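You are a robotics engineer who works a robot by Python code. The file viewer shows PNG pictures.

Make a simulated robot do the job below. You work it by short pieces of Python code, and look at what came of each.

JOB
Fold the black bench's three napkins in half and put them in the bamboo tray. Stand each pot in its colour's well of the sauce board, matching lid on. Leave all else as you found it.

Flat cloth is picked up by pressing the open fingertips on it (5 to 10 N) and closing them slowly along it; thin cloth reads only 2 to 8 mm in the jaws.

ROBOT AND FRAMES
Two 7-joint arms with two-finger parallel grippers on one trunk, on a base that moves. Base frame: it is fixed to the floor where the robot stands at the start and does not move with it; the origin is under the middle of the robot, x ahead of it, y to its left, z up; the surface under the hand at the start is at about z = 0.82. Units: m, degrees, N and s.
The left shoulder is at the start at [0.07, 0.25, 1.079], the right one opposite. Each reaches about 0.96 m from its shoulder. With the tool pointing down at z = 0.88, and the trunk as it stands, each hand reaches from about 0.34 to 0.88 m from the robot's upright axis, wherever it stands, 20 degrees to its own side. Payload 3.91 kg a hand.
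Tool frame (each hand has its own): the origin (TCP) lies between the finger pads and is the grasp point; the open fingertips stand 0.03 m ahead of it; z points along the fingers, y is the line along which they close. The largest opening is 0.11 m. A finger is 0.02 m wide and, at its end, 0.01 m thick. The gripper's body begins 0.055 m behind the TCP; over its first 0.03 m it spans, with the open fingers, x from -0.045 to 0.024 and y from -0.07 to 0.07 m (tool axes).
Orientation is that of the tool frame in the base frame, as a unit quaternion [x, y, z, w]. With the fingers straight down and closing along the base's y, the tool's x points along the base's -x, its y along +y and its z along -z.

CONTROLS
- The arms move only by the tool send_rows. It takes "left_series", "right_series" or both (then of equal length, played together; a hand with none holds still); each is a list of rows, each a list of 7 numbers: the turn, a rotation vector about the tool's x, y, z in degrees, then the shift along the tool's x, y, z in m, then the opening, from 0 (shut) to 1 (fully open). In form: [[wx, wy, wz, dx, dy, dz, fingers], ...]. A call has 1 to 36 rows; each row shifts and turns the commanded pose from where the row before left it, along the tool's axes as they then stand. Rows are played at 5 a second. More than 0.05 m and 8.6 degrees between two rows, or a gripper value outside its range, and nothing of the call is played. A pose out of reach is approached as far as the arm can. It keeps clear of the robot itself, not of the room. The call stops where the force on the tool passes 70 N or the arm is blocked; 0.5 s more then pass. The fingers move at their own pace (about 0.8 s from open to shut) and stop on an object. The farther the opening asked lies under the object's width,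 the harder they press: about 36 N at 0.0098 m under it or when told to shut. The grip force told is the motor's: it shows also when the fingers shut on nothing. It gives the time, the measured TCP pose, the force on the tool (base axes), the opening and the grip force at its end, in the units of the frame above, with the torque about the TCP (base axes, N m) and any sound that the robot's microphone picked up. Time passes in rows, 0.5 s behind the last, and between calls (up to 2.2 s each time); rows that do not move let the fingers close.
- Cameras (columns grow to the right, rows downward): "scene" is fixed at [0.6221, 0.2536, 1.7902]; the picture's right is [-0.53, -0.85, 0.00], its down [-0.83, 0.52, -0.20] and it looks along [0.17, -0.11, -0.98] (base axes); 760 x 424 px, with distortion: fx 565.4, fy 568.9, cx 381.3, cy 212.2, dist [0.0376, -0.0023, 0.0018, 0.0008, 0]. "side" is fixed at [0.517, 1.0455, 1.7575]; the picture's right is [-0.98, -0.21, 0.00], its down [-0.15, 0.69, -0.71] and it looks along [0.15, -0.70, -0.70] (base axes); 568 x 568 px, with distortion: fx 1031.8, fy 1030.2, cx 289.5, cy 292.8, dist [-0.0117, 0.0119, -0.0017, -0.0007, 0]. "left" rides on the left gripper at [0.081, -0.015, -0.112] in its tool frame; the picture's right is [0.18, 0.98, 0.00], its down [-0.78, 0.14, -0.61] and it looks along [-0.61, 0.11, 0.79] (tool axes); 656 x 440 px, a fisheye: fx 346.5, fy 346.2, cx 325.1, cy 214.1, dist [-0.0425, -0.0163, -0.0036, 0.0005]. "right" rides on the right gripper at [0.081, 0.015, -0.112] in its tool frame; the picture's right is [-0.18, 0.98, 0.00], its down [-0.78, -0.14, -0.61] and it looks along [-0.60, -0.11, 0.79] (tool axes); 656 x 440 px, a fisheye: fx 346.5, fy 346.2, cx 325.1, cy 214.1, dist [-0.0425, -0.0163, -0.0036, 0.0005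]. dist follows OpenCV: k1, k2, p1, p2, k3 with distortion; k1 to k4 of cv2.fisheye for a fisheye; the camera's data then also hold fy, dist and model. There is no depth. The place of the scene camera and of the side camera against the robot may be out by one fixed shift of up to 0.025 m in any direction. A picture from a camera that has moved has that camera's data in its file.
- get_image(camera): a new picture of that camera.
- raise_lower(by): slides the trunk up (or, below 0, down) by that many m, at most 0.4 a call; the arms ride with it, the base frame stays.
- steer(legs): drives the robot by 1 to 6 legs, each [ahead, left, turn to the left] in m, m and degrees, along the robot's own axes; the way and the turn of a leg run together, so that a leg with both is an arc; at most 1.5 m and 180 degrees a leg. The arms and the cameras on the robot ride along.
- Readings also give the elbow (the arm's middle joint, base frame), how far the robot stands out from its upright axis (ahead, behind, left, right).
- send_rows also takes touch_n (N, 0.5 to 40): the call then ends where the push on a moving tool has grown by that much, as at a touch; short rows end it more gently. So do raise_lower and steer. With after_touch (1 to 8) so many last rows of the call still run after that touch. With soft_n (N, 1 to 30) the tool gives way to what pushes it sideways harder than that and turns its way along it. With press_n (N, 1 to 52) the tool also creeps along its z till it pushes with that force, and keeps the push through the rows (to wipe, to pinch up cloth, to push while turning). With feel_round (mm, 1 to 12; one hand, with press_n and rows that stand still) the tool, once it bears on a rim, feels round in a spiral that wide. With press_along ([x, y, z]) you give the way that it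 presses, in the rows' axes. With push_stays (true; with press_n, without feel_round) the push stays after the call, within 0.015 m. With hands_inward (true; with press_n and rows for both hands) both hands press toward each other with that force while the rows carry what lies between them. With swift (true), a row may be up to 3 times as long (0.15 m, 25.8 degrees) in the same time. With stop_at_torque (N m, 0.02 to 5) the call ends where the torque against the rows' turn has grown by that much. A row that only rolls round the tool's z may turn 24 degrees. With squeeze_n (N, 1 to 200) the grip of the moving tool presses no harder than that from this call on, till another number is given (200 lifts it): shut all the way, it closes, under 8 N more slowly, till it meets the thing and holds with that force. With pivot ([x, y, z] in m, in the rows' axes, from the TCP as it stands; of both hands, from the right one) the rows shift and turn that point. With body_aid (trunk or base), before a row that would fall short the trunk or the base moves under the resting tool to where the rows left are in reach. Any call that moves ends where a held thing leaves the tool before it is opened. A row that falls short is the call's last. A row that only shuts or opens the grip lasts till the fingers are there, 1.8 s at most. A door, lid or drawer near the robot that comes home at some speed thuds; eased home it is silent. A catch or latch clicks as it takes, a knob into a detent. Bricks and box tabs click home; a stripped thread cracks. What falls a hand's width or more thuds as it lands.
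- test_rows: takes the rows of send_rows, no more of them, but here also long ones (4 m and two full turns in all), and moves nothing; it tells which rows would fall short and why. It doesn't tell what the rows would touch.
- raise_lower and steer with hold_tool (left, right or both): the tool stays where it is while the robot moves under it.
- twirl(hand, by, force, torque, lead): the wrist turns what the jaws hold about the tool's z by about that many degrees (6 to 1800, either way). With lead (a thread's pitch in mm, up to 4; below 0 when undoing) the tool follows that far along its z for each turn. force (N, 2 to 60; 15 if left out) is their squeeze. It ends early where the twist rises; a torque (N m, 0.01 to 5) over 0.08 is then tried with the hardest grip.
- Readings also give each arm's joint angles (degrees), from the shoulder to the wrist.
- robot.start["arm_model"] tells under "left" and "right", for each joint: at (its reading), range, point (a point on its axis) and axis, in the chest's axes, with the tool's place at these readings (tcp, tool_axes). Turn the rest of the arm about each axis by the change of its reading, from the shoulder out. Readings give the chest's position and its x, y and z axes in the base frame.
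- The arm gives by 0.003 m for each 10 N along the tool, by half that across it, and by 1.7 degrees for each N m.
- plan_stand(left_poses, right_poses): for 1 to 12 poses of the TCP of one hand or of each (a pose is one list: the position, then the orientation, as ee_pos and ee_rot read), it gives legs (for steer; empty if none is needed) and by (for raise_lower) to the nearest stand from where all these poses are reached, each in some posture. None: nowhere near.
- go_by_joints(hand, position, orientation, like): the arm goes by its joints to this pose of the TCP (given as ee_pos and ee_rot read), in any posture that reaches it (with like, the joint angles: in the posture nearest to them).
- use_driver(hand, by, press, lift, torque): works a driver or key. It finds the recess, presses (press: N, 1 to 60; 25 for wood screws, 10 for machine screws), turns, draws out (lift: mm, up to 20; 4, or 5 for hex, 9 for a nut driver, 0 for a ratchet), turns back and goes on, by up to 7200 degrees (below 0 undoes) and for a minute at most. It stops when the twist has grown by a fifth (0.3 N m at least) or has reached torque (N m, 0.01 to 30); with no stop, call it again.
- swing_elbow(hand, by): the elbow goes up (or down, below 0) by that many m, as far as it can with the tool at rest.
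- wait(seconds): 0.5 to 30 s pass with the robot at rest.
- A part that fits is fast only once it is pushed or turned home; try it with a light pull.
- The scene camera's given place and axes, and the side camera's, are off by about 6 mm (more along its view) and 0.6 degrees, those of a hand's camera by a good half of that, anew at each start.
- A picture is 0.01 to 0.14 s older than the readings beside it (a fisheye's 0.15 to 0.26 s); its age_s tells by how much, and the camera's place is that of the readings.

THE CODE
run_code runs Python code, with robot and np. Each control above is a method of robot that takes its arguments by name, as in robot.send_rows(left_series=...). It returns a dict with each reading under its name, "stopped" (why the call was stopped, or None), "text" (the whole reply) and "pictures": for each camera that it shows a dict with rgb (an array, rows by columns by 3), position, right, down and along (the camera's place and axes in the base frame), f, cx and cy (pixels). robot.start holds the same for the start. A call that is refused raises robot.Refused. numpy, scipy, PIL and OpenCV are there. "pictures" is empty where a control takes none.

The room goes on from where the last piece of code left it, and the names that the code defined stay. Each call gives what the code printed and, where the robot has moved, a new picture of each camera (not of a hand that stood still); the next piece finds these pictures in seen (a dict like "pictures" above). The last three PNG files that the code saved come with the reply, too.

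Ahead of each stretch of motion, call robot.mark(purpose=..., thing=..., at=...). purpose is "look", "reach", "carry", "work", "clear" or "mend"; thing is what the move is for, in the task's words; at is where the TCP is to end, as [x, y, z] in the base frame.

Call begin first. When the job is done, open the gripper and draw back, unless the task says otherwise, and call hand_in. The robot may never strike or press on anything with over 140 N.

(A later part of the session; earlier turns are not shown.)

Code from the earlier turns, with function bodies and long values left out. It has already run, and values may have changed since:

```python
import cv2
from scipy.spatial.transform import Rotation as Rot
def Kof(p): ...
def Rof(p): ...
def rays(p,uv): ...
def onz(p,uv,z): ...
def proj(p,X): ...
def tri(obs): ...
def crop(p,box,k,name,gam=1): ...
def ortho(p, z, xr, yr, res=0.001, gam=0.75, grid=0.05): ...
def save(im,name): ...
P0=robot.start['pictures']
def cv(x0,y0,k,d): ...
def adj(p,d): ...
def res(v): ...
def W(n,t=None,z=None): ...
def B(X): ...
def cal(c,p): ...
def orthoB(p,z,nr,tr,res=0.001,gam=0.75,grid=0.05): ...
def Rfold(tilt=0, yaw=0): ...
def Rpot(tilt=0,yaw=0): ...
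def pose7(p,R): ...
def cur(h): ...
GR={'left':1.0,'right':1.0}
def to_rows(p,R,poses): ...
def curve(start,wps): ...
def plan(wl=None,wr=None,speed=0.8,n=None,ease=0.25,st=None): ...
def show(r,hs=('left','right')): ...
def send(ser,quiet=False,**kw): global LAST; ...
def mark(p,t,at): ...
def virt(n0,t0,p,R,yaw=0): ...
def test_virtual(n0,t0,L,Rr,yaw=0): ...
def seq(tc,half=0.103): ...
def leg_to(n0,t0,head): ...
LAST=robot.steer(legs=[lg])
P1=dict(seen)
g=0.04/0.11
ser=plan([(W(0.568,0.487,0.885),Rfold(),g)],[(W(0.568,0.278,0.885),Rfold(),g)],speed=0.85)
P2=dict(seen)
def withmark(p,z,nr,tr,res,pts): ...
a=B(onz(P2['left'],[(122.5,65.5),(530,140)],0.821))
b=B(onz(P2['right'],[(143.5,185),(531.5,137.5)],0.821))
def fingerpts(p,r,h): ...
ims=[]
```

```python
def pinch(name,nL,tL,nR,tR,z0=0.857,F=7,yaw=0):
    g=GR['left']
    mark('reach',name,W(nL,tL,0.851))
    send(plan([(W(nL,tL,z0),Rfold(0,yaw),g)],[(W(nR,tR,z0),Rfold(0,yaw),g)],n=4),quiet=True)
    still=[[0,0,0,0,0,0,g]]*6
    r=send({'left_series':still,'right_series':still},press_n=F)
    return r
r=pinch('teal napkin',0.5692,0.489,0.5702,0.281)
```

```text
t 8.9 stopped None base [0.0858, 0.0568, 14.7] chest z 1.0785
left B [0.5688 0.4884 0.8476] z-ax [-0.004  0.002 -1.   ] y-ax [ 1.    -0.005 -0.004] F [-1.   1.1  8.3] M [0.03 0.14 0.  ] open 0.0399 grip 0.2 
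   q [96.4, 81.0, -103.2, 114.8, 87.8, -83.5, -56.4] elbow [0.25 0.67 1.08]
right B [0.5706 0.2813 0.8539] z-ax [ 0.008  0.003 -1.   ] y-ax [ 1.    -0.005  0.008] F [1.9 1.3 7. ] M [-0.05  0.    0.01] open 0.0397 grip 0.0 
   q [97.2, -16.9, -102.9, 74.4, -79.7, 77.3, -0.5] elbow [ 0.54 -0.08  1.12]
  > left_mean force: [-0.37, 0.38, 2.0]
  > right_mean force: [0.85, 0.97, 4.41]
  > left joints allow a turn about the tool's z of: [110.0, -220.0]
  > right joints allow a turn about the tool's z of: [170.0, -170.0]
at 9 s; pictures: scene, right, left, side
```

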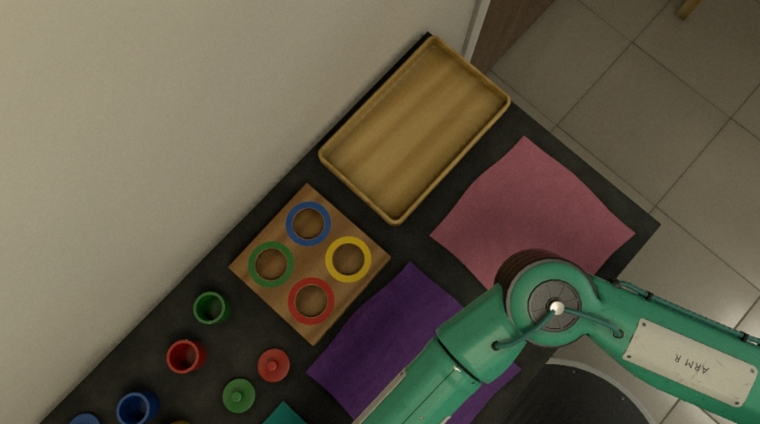

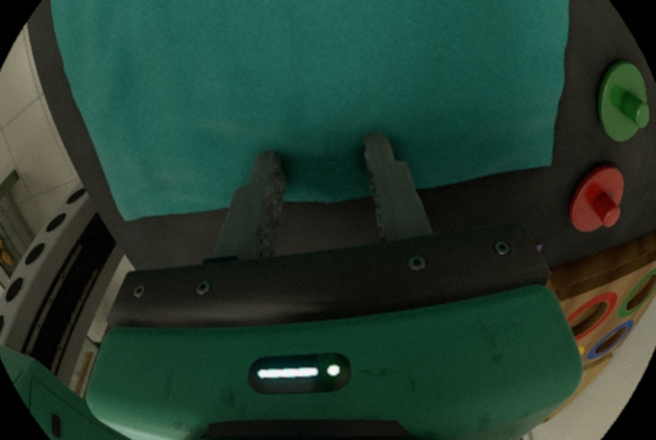

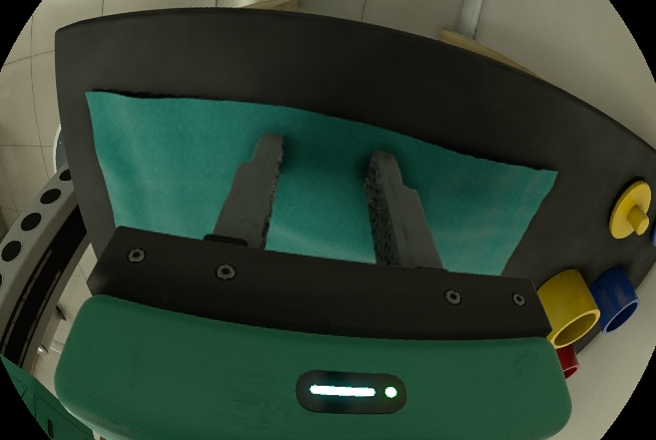

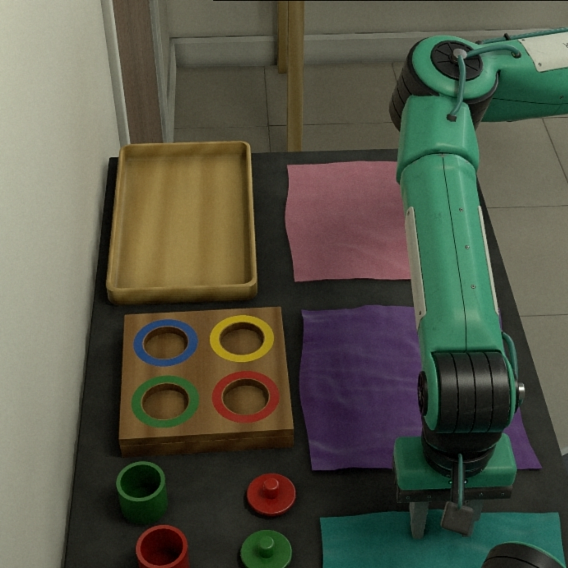

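```python
def close_slow(name,F=7,k=8):
    g=GR['left']; rows=[[0,0,0,0,0,0,float(g*(1-(i+1)/k))] for i in range(k)]+[[0,0,0,0,0,0,0.0]]*2
    mark('work',name,cur('left')[0])
    return send({'left_series':rows,'right_series':rows},press_n=F)
r=close_slow('teal napkin')
```

```text
t 22.1 stopped None base [0.0858, 0.0568, 14.7] chest z 1.0783
left B [0.5691 0.4885 0.8477] z-ax [ 0.002 -0.006 -1.   ] y-ax [ 1.    -0.004  0.002] F [ 0.7 -1.6  4.9] M [-0.05 -0.08 -0.01] open 0.0 grip 27.7 
   q [95.5, 81.2, -102.2, 114.7, 88.0, -83.3, -56.5] elbow [0.25 0.67 1.08]
right B [0.5703 0.2815 0.8539] z-ax [ 0.002  0.004 -1.   ] y-ax [ 1.    -0.005  0.002] F [1.1 0.7 7.9] M [-0.02 -0.03  0.01] open 0.0068 grip 4.7 
   q [97.1, -16.9, -102.8, 74.3, -79.5, 77.3, -0.5] elbow [ 0.54 -0.08  1.12]
  > left_mean force: [-0.98, -0.25, 6.98]
  > right_mean force: [0.27, 0.88, 6.92]
  > left joints allow a turn about the tool's z of: [110.0, -220.0]
  > right joints allow a turn about the tool's z of: [170.0, -170.0]
at 22 s; pictures: scene, right, left, side
```

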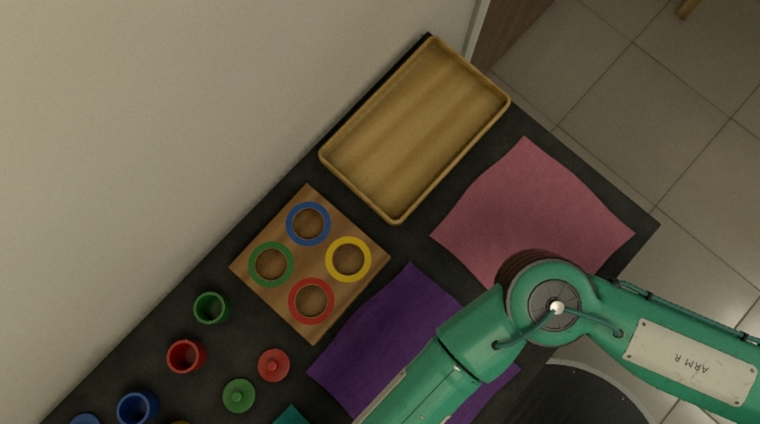

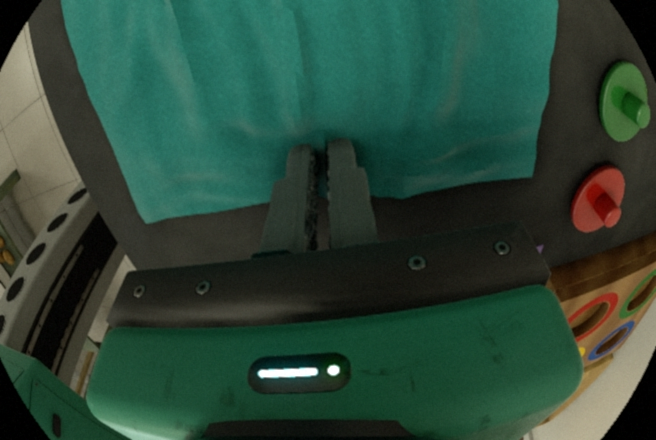

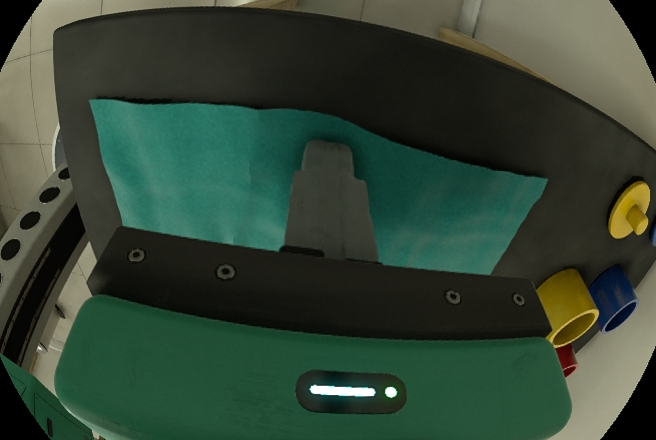

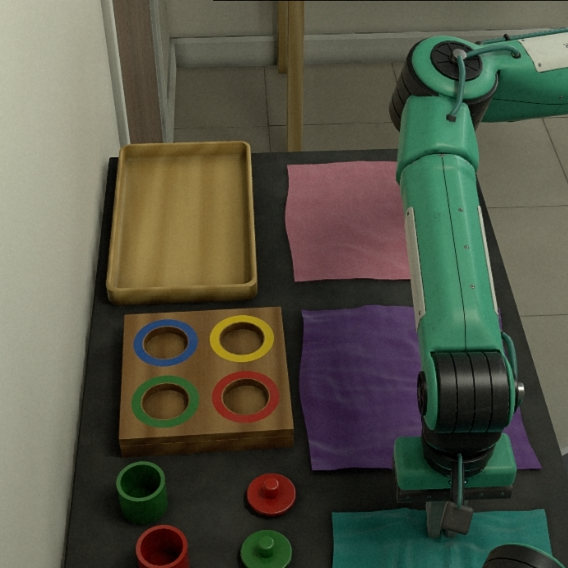

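```python
ims=[]
for h in('left','right'):
    p=robot.get_image(camera=h)
    p=p['pictures'][h]
    ims.append(cv2.resize((255*(p['rgb'][80:280,220:440]/255.)**0.5).astype(np.uint8),None,fx=4,fy=4,interpolation=cv2.INTER_CUBIC))
save(np.hstack(ims),'b.png')
print(B(onz(seen['left'],[(89,99),(547,179)],0.817)),B(onz(seen['right'],[(145,223),(534,177)],0.823)))
print(r['text'])
```

```text
[[0.4431 0.5128 0.817 ]
 [0.6947 0.5079 0.817 ]] [[0.4587 0.2667 0.823 ]
 [0.6852 0.2578 0.823 ]]
time_s: 22.1
left_ee_pos: [0.4233, 0.6192, 0.8477]
left_ee_rot: [0.61, 0.792, -0.001, 0.003]
left_contact_force: [1.1, -1.4, 4.9]
left_mean force: [-0.98, -0.25, 6.98]
left_moment: [-0.03, -0.09, -0.01]
left_opening: 0.0
left_grasp_force: 27.7
left_joint angles: [95.5, 81.2, -102.2, 114.7, 88.0, -83.3, -56.5]
left_elbow: [0.0661, 0.7163, 1.0819]
right_ee_pos: [0.478, 0.4195, 0.8539]
right_ee_rot: [0.611, 0.792, 0.002, -0.001]
right_contact_force: [0.9, 1.0, 7.9]
right_mean force: [0.27, 0.88, 6.92]
right_moment: [-0.01, -0.03, 0.01]
right_opening: 0.0068
right_grasp_force: 4.7
right_joint angles: [97.1, -16.9, -102.8, 74.3, -79.5, 77.3, -0.5]
right_elbow: [0.5451, 0.0589, 1.1211]
left joints allow a turn about the tool's z of: [110.0, -220.0]
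right joints allow a turn about the tool's z of: [170.0, -170.0]
trunk travel left (down, up): [-0.514, 0.426]
robot x, y, heading: [0.0858, 0.0568, 14.7]
stands out: [0.53, 0.29, 0.72, 0.32]
chest position: [0.0874, 0.0599, 1.0783]
chest axes: [[0.9667, 0.2559, -0.0026], [-0.2559, 0.9667, -0.002], [0.002, 0.0026, 1.0]]
at 22 s; pictures: b.png
```

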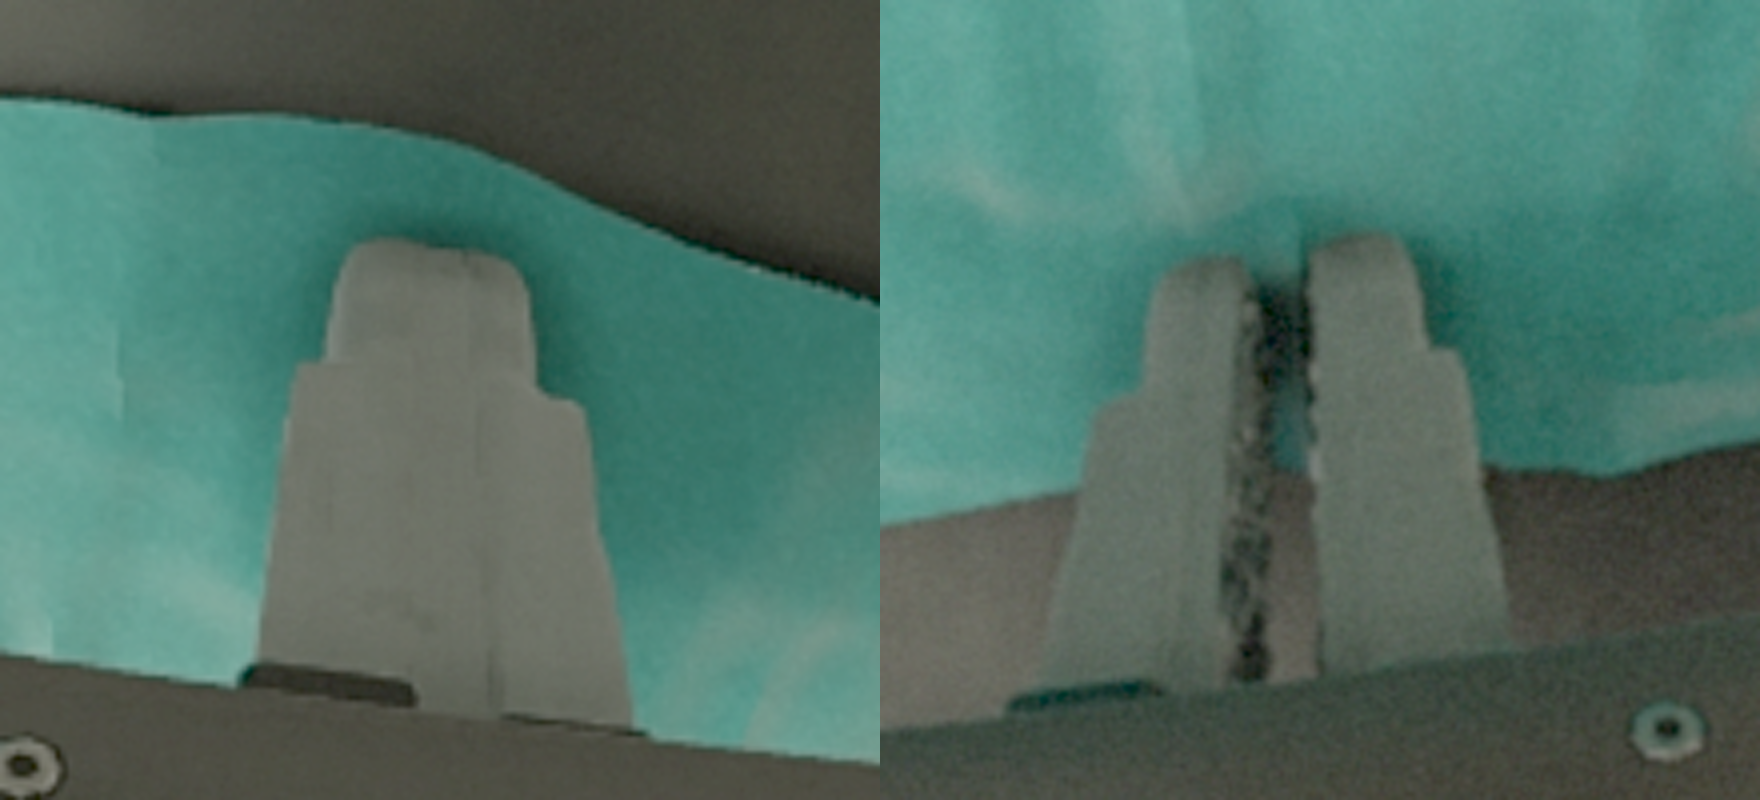

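```python
P3=dict(seen)
r=robot.wait(seconds=0.5); LAST=r; show(r)
def enh(im,s=12,k=4):
    gr=cv2.GaussianBlur(im[...,1].astype(np.float32),(0,0),1.2); d=gr-cv2.GaussianBlur(gr,(0,0),s)
    return np.dstack([np.clip(128+k*d*2,0,255).astype(np.uint8)]*3)
a=orthoB(P3['left'],0.820,(0.42,0.72),(0.36,0.54),0.0004,grid=0); b=orthoB(P3['right'],0.825,(0.42,0.72),(0.22,0.42),0.0004,grid=0)
save(np.hstack([enh(a),enh(b),a,b]),'a.png')
```

```text
t 22.6 stopped None base [0.0858, 0.0568, 14.7] chest z 1.0783
left B [0.5692 0.4885 0.8477] z-ax [ 0.003 -0.008 -1.   ] y-ax [ 1.    -0.004  0.003] F [-0.  -1.2  5.6] M [-0.02 -0.07  0.01] open 0.0 grip 27.6 
   q [95.5, 81.3, -102.1, 114.8, 88.0, -83.2, -56.6] elbow [0.25 0.67 1.08]
right B [0.5703 0.2815 0.8539] z-ax [ 0.002  0.004 -1.   ] y-ax [ 1.    -0.005  0.002] F [1.4 1.  7. ] M [-0.   -0.04  0.02] open 0.0068 grip 5.5 
   q [97.1, -16.9, -102.8, 74.3, -79.5, 77.3, -0.5] elbow [ 0.54 -0.08  1.12]
  > left_mean force: [0.31, -1.21, 5.56]
  > right_mean force: [1.05, 1.38, 7.02]
at 23 s; pictures: scene, side, a.png
```

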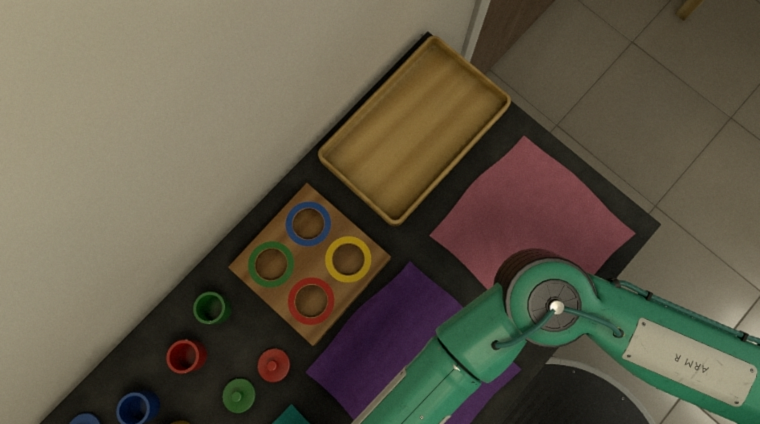

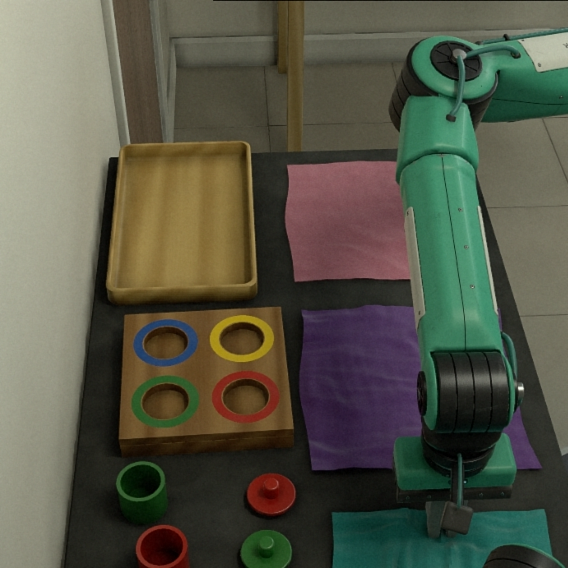

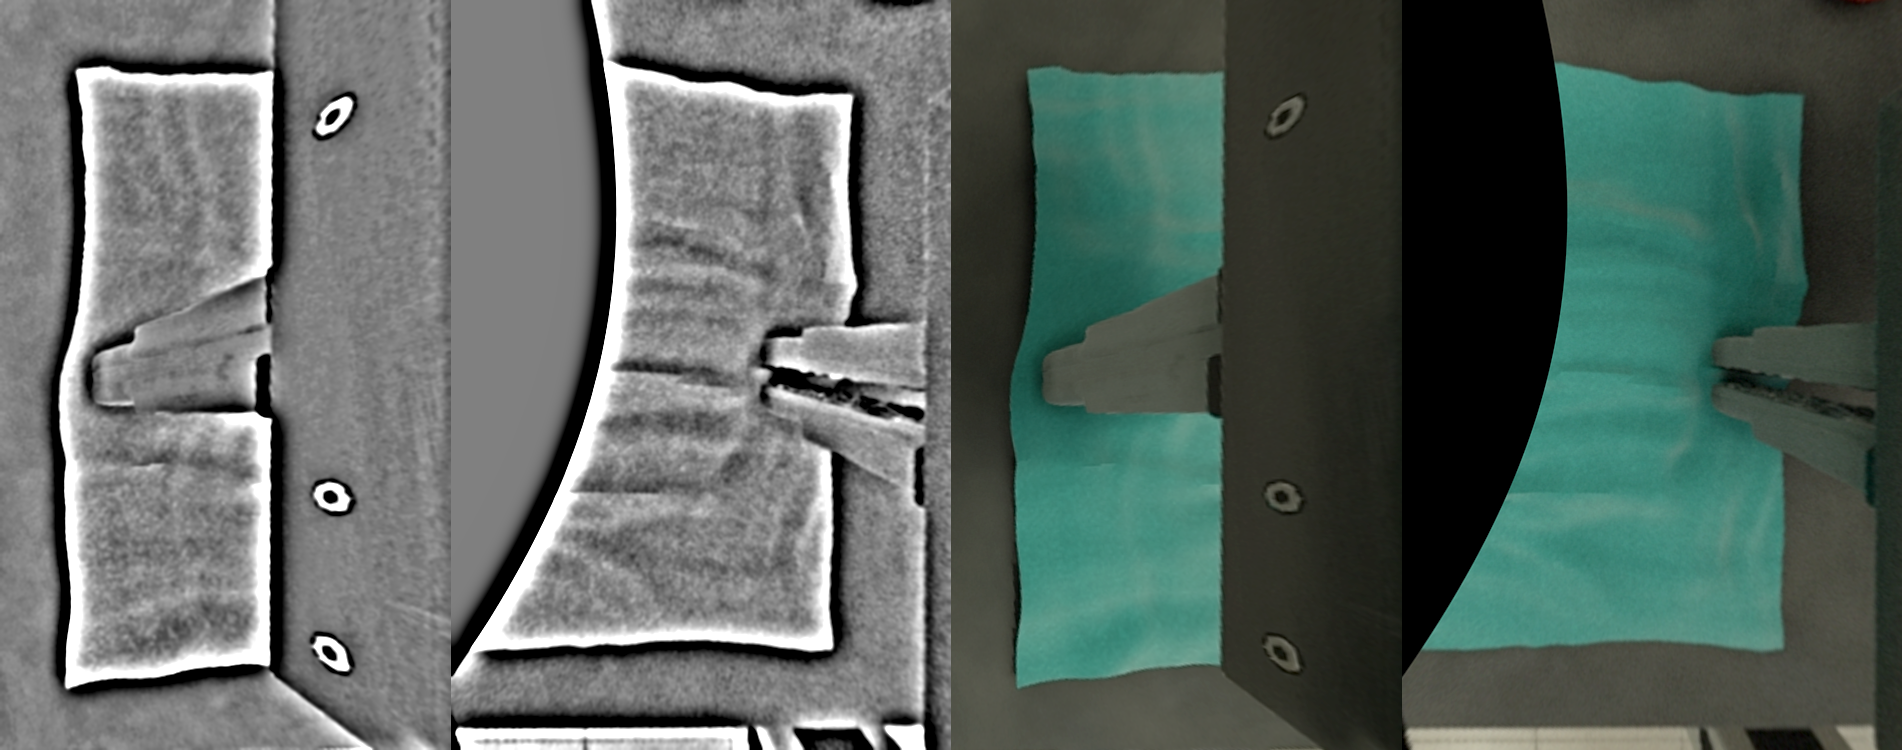

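```python
mark('work','teal napkin',cur('left')[0]+[0,0,0.025])
rows=[[0,0,0,0,0,-d,0.0] for d in(0.005,0.008,0.008,0.004)]
r=send({'left_series':rows,'right_series':rows})
ims=[]
for h in('left','right'):
    p=r['pictures'][h]
    ims.append(cv2.resize((255*(p['rgb'][60:280,190:470]/255.)**0.5).astype(np.uint8),None,fx=3,fy=3,interpolation=cv2.INTER_CUBIC))
save(np.hstack(ims),'b.png')
```

```text
t 23.7 stopped None base [0.0858, 0.0568, 14.7] chest z 1.0781
left B [0.5692 0.4893 0.87  ] z-ax [ 0.    -0.007 -1.   ] y-ax [ 1.    -0.004  0.   ] F [-0.4  0.5  0. ] M [-0.07 -0.05 -0.01] open 0.0 grip 27.6 
   q [97.0, 81.6, -100.1, 115.1, 89.6, -86.4, -56.6] elbow [0.25 0.67 1.08]
right B [0.5699 0.2814 0.8751] z-ax [-0.001  0.002 -1.   ] y-ax [ 1.    -0.005 -0.001] F [-0.2  0.1 -0.1] M [-0.01 -0.01  0.  ] open 0.0018 grip 36.0 
   q [98.8, -16.5, -101.1, 74.6, -78.2, 79.0, -0.7] elbow [ 0.54 -0.09  1.13]
  > left joints allow a turn about the tool's z of: [110.0, -220.0]
  > right joints allow a turn about the tool's z of: [180.0, -170.0]
Traceback (most recent call last):
  File "code19", line 7, in <module>
    p=r['pictures'][h]
      ~~~~~~~~~~~~~^^^
KeyError: 'left'
at 24 s; pictures: scene, right, left, side
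```

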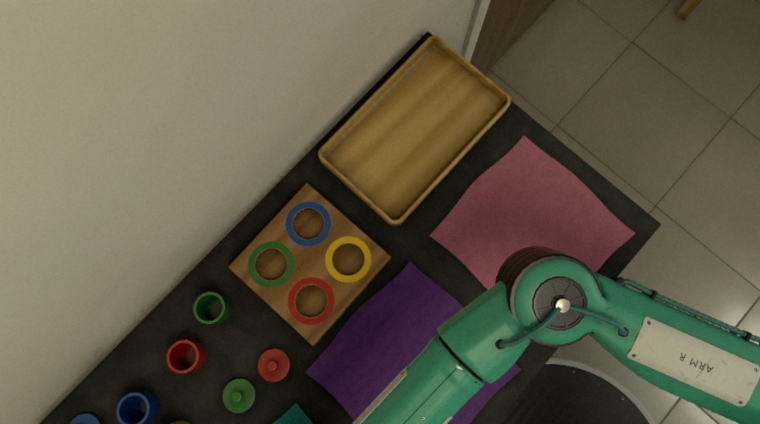

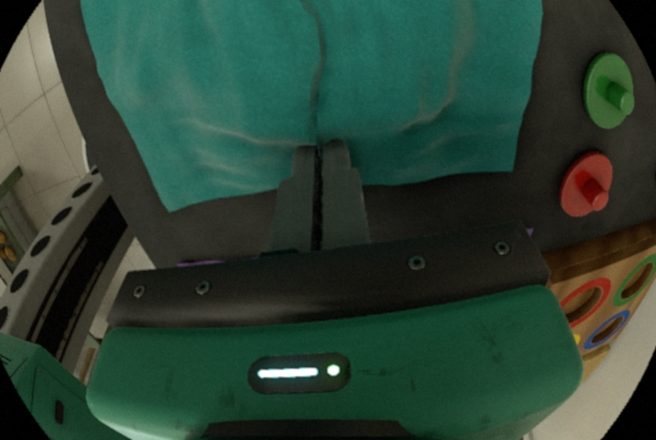

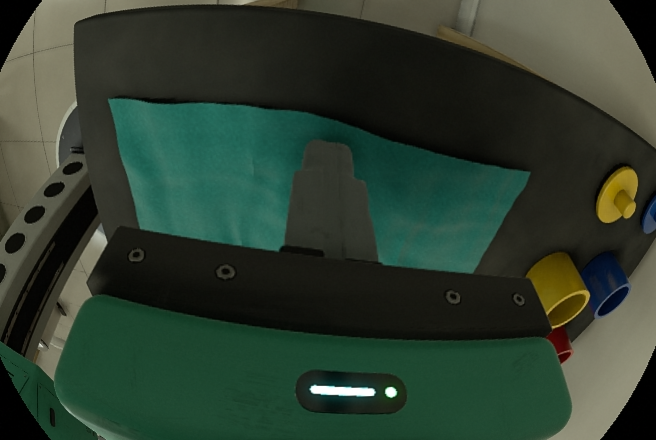

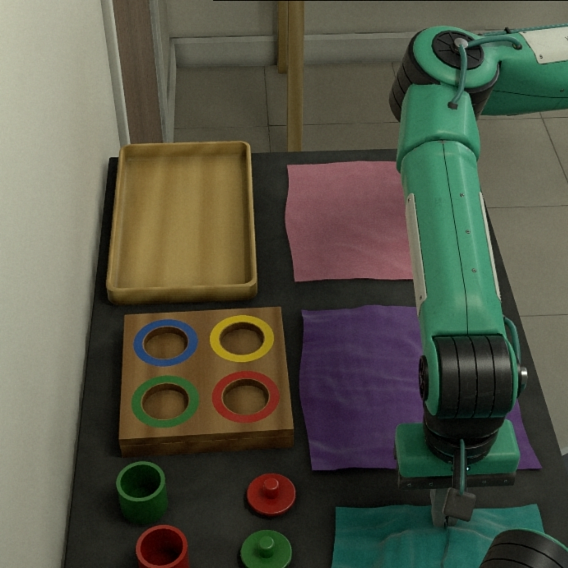

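```python
P4=dict(seen)
print(B(onz(P3['left'],[(89,99),(547,179),(320,111)],0.820)),B(onz(P4['left'],[(108,98),(530,171),(320,113)],0.820)))
ims=[]
for p in(P3['left'],P4['left']):
    ims.append(cv2.resize((255*(p['rgb'][70:280,80:560]/255.)**0.5).astype(np.uint8),None,fx=3,fy=3,interpolation=cv2.INTER_CUBIC))
save(np.vstack(ims),'b.png')
a=orthoB(P4['left'],0.820,(0.42,0.72),(0.36,0.54),0.0004,grid=0); b=orthoB(P3['left'],0.820,(0.42,0.72),(0.36,0.54),0.0004,grid=0)
save(np.hstack([enh(b),enh(a),b,a]),'a.png')
```

```text
[[0.4455 0.514  0.82  ]
 [0.6917 0.5092 0.82  ]
 [0.5621 0.5172 0.82  ]] [[0.443  0.506  0.82  ]
 [0.6959 0.5019 0.82  ]
 [0.5633 0.5081 0.82  ]]
at 24 s; pictures: b.png, a.png
```

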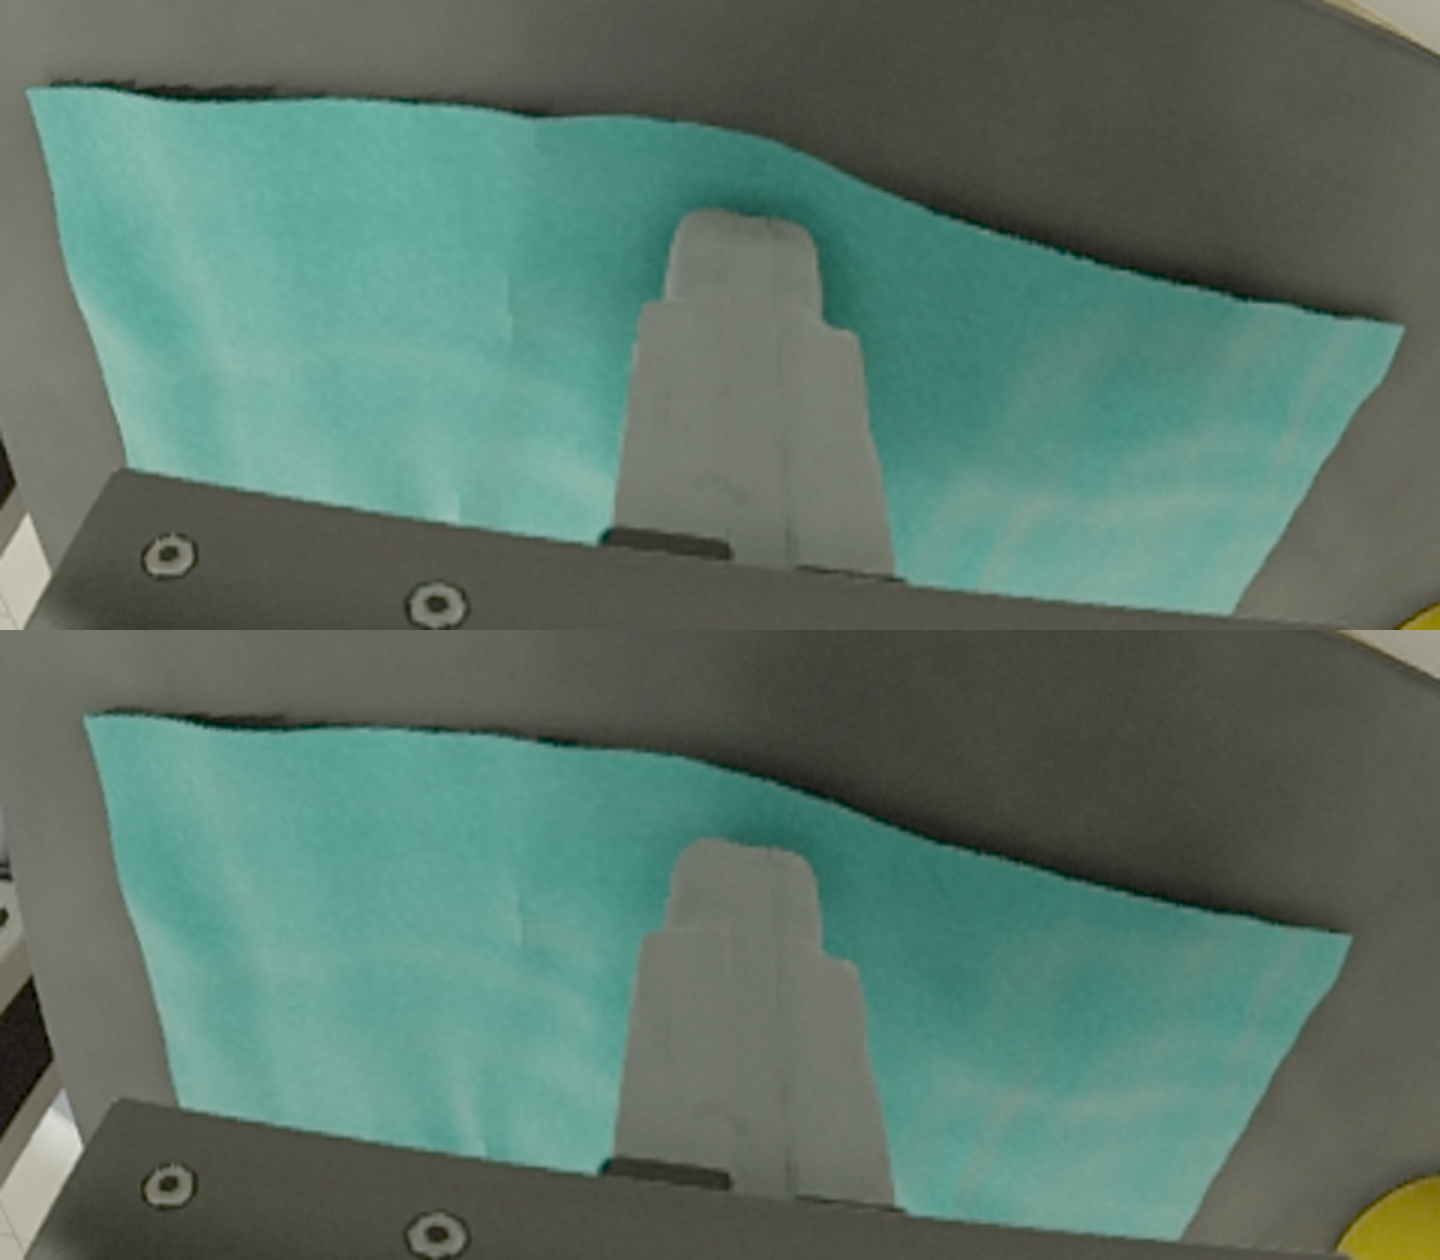

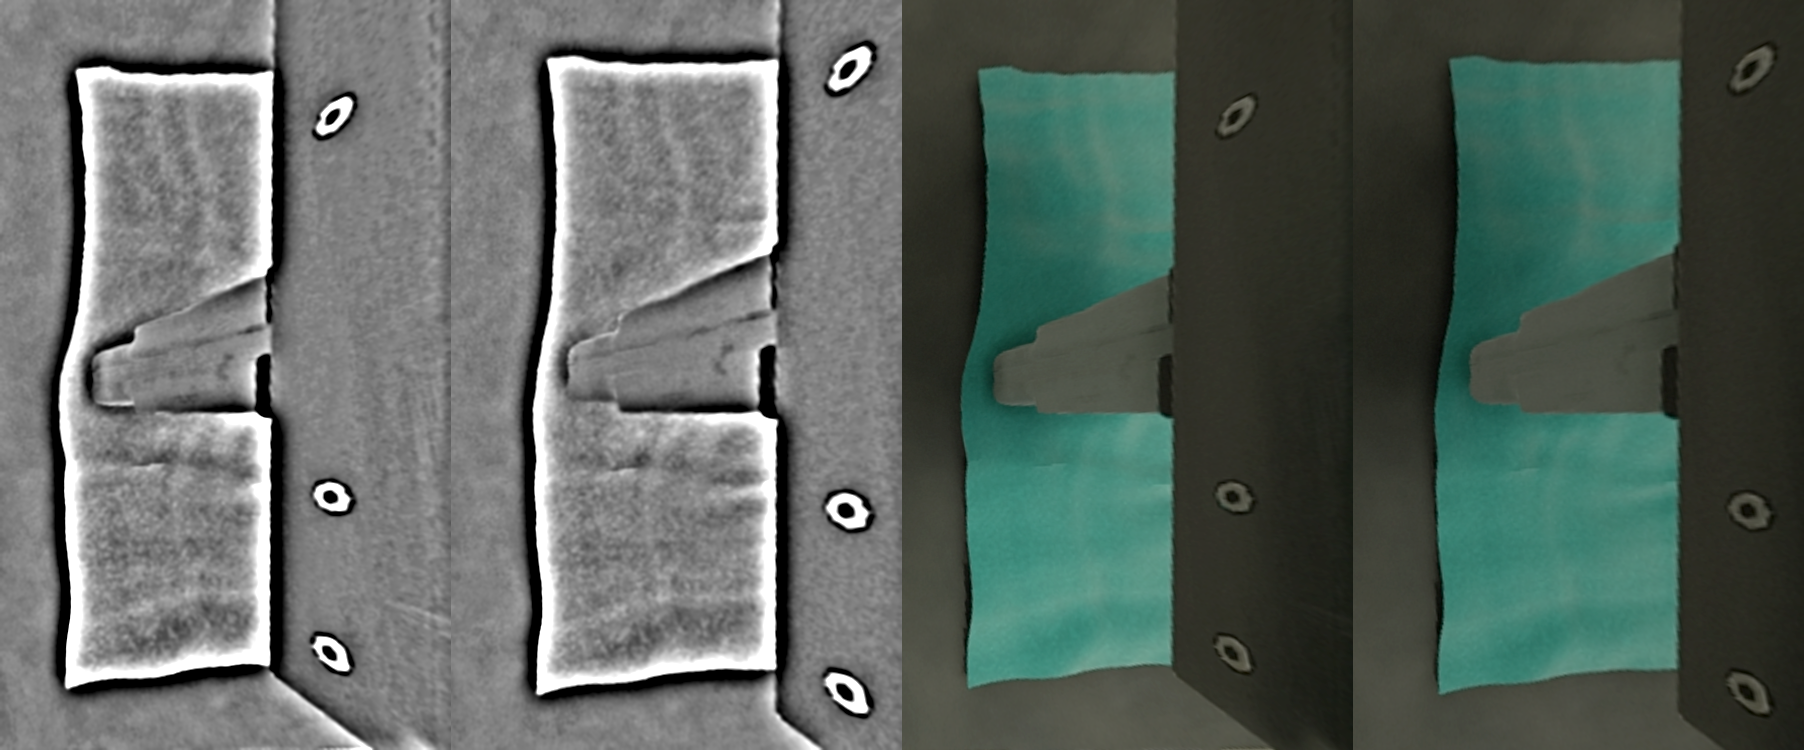

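```python
g=0.05/0.11
mark('mend','teal napkin',W(0.5695,0.495,0.848))
send(plan([(W(0.5695,0.492,0.864),Rfold(),g),(W(0.5695,0.495,0.852),Rfold(),g)],n=4),quiet=True)
r=send({'left_series':[[0,0,0,0,0,0,g]]*5},press_n=7)
def close_rows(o0):
    os_=list(np.arange(o0-0.007,0.0135,-0.007))+[0,0,0]
    return [[0,0,0,0.0001*(-1)**i,0,0,float(o/0.11)] for i,o in enumerate(os_)]
if 4<r['left_contact_force'][2]<11:
    r=send({'left_series':close_rows(0.05)},press_n=7)
```

```text
t 26.1 stopped None base [0.0858, 0.0568, 14.7] chest z 1.0783
left B [0.5696 0.4946 0.8475] z-ax [-0.004  0.002 -1.   ] y-ax [ 1.    -0.004 -0.004] F [-0.8  0.3  8.3] M [-0.07  0.17  0.02] open 0.0501 grip 0.3 
   q [94.5, 81.5, -101.0, 114.1, 87.8, -83.9, -57.3] elbow [0.25 0.67 1.08]
  > left_mean force: [-0.58, 0.28, 4.24]
  > right_mean force: [-0.08, 0.17, -0.17]
  > left joints allow a turn about the tool's z of: [110.0, -220.0]
t 32.3 stopped None base [0.0858, 0.0568, 14.7] chest z 1.0782
left B [0.5689 0.4946 0.8475] z-ax [-0.008  0.004 -1.   ] y-ax [ 1.    -0.001 -0.008] F [-4.6 -0.1  7.1] M [-0.12  0.06 -0.01] open 0.0019 grip 35.8 
   q [94.1, 81.4, -100.6, 114.2, 87.7, -84.3, -57.1] elbow [0.25 0.67 1.08]
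  > left joints allow a turn about the tool's z of: [110.0, -220.0]
at 32 s; pictures: scene, left, side
```

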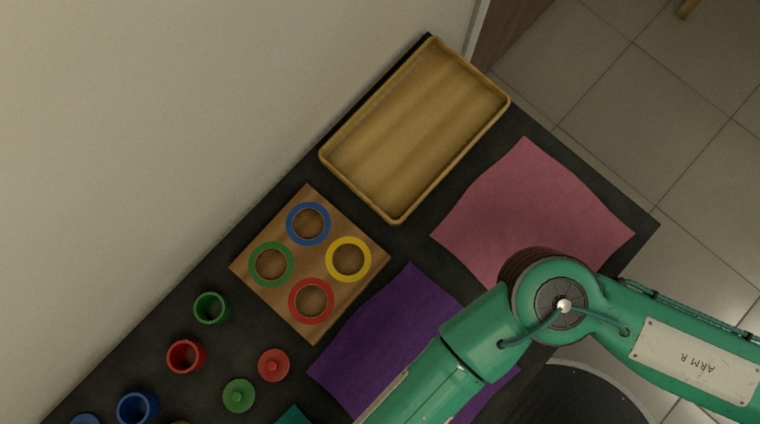

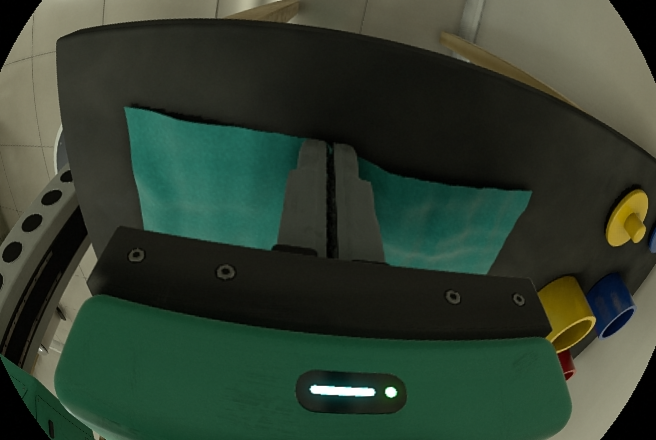

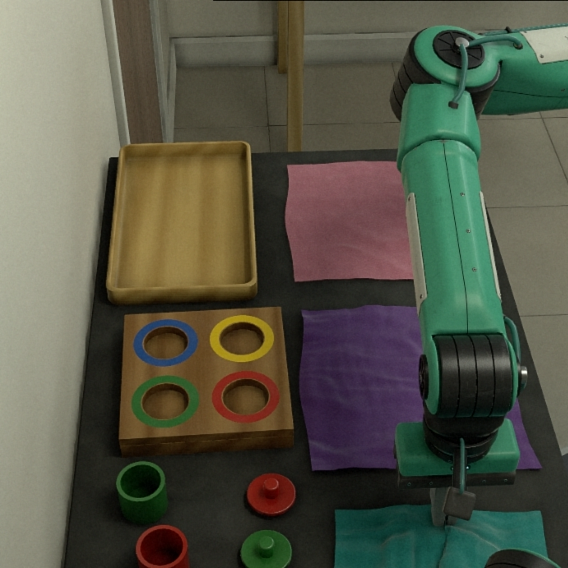

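```python
mark('work','teal napkin',W(0.575,0.485,1.005))
ser=plan([(W(0.5695,0.4945,0.875),Rfold(),0),(W(0.5695,0.494,0.95),Rfold(),0),(W(0.575,0.485,1.005),Rfold(),0)],
         [(W(0.570,0.2812,0.885),Rfold(),0),(W(0.570,0.280,0.956),Rfold(),0),(W(0.5755,0.271,1.011),Rfold(),0)],speed=0.4)
r=send(ser)
```

```text
t 34.8 stopped None base [0.0858, 0.0568, 14.7] chest z 1.0787
left B [0.5745 0.485  1.0027] z-ax [ 0.005  0.004 -1.   ] y-ax [ 1.    -0.001  0.005] F [-0.5  0.5  0.3] M [-0.08 -0.08  0.  ] open 0.0018 grip 36.1 
   q [106.7, 78.6, -90.6, 112.2, 98.7, -103.1, -55.4] elbow [0.26 0.67 1.11]
right B [0.5754 0.2715 1.011 ] z-ax [ 0.  0. -1.] y-ax [1.    0.004 0.   ] F [-0.2  0.1 -0.1] M [-0.01 -0.02  0.  ] open 0.0018 grip 35.6 
   q [108.5, -14.4, -91.7, 72.6, -71.1, 89.3, -3.8] elbow [ 0.53 -0.1   1.2 ]
  > left joints allow a turn about the tool's z of: [110.0, -220.0]
  > right joints allow a turn about the tool's z of: [180.0, -170.0]
at 35 s; pictures: scene, right, left, side
```

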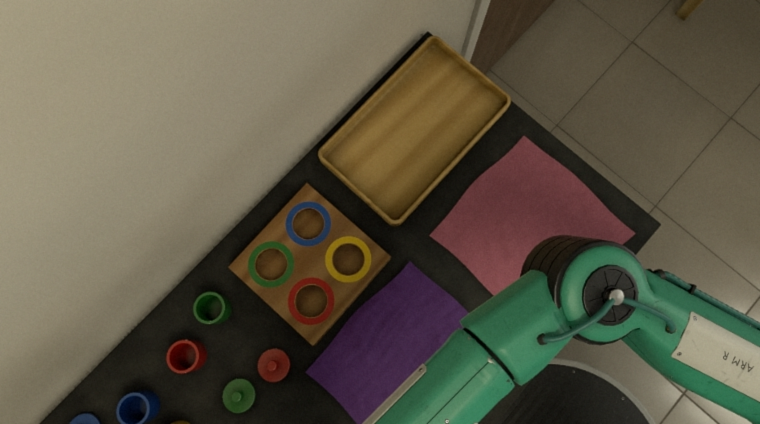

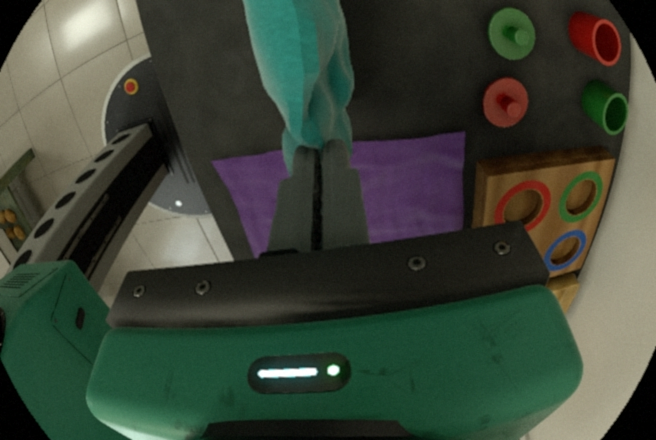

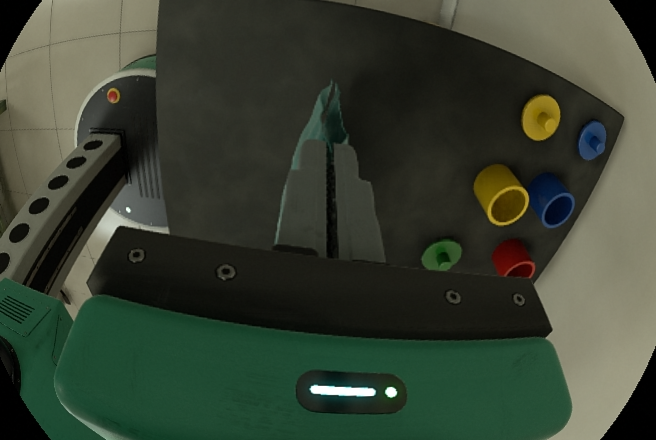

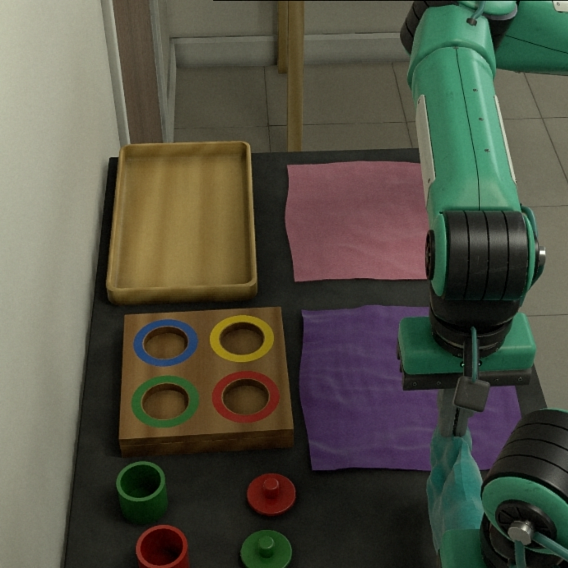

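```python
DZR=0.005
def tipw(n,t,z,tilt,g=0,yaw=0):
    R=Rfold(tilt,yaw); return (W(n,t,z)-0.03*R[:,2],R,g)
def both(lst,sep,**kw):
    # lst: (n, t of left fingertips, z of left fingertips, tilt, g)
    return plan([tipw(n,t,z,a,g) for n,t,z,a,g in lst],[tipw(n,t-sep,z+DZR,a,g) for n,t,z,a,g in lst],**kw)
SEP=0.214
ser=both([(0.62,0.25,0.995,8,0),(0.72,0.0,1.0,20,0),(0.83,-0.09,0.998,30,0),(0.905,-0.100,0.975,35,0)],SEP,speed=0.7)
tt=robot.test_rows(**ser)['text']; print(len(ser['left_series']),tt)
if tt.startswith('every'):
    mark('carry','teal napkin',tipw(0.905,-0.100,0.975,35)[0]); r=send(ser)
```

```text
28 every row is in reach
t 43.0 stopped None base [0.0858, 0.0568, 14.7] chest z 1.0785
left B [ 0.8892 -0.0993  1.0027] z-ax [ 0.574 -0.002 -0.819] y-ax [0.819 0.002 0.574] F [-0.7 -0.5 -0.6] M [-0.01 -0.07  0.01] open 0.0019 grip 36.1 
   q [100.6, -8.9, -96.1, 47.6, 72.8, -72.4, -29.2] elbow [0.55 0.2  1.15]
right B [ 0.8861 -0.3148  1.0035] z-ax [ 0.571 -0.002 -0.821] y-ax [0.821 0.    0.571] F [ 0.7  1.4 -0.3] M [-0.06  0.09 -0.04] open 0.0018 grip 35.9 
   q [103.1, 46.3, -98.4, 79.3, -101.6, 63.6, -53.4] elbow [ 0.45 -0.49  1.14]
  > left joints allow a turn about the tool's z of: [140.0, -210.0]
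  > right joints allow a turn about the tool's z of: [230.0, -120.0]
at 43 s; pictures: scene, right, left, side
```

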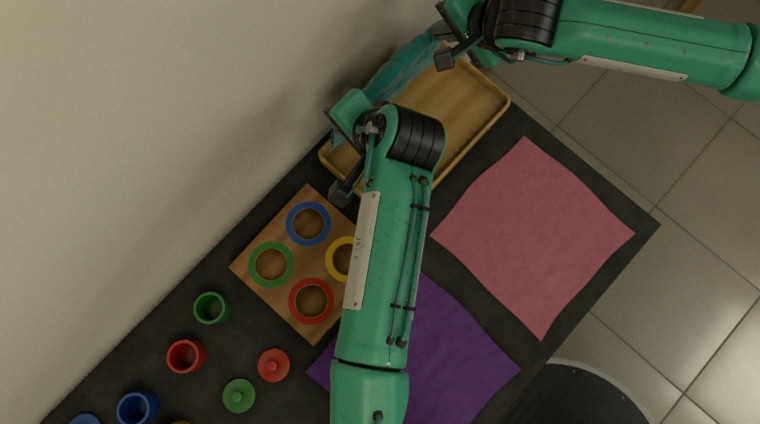

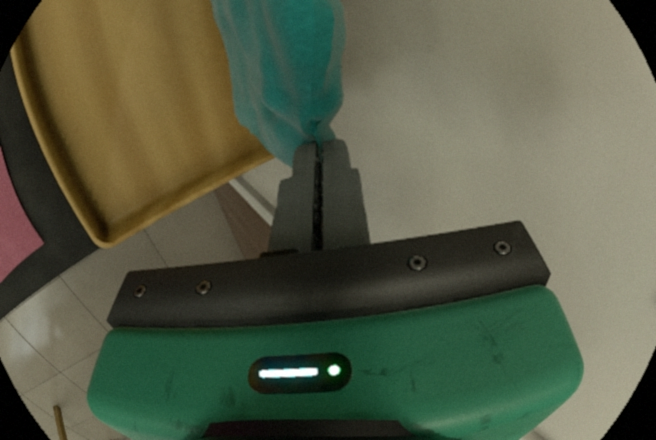

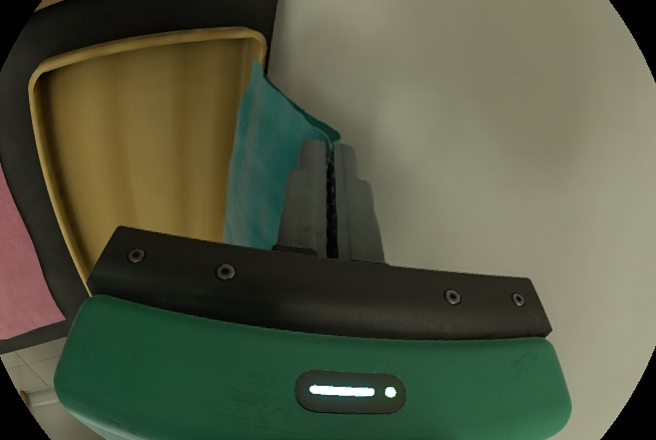

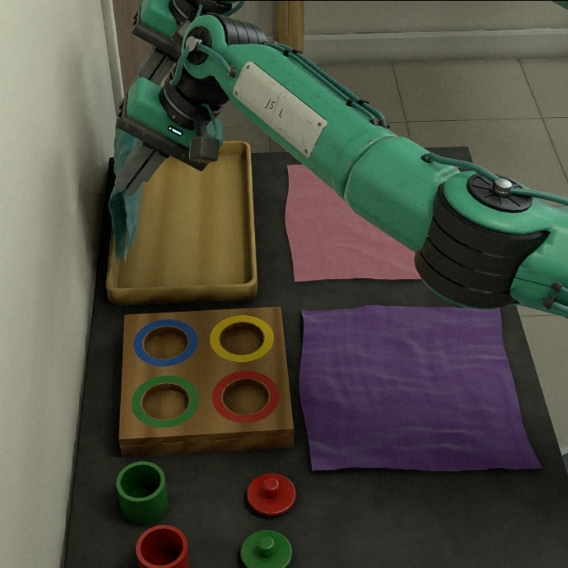

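```python
P5=dict(seen)
crop(P5['side'],(80,80,220,310),5,'a.png',0.6); crop(P5['scene'],(300,0,520,220),5,'b.png',0.6); crop(P5['left'],(180,10,400,260),4,'c.png',0.6)
X,e=tri([(P5['left'],(255,60)),(cal('side',P5['side']),(121,262)),(cal('scene',P5['scene']),(333,147))]); print(B(X),e)
```

```text
[ 0.9156 -0.0817  0.8761] [np.float64(0.007302488256006148), np.float64(0.0024390247196794074), np.float64(0.005870977804173354)]
at 43 s; pictures: a.png, b.png, c.png
```

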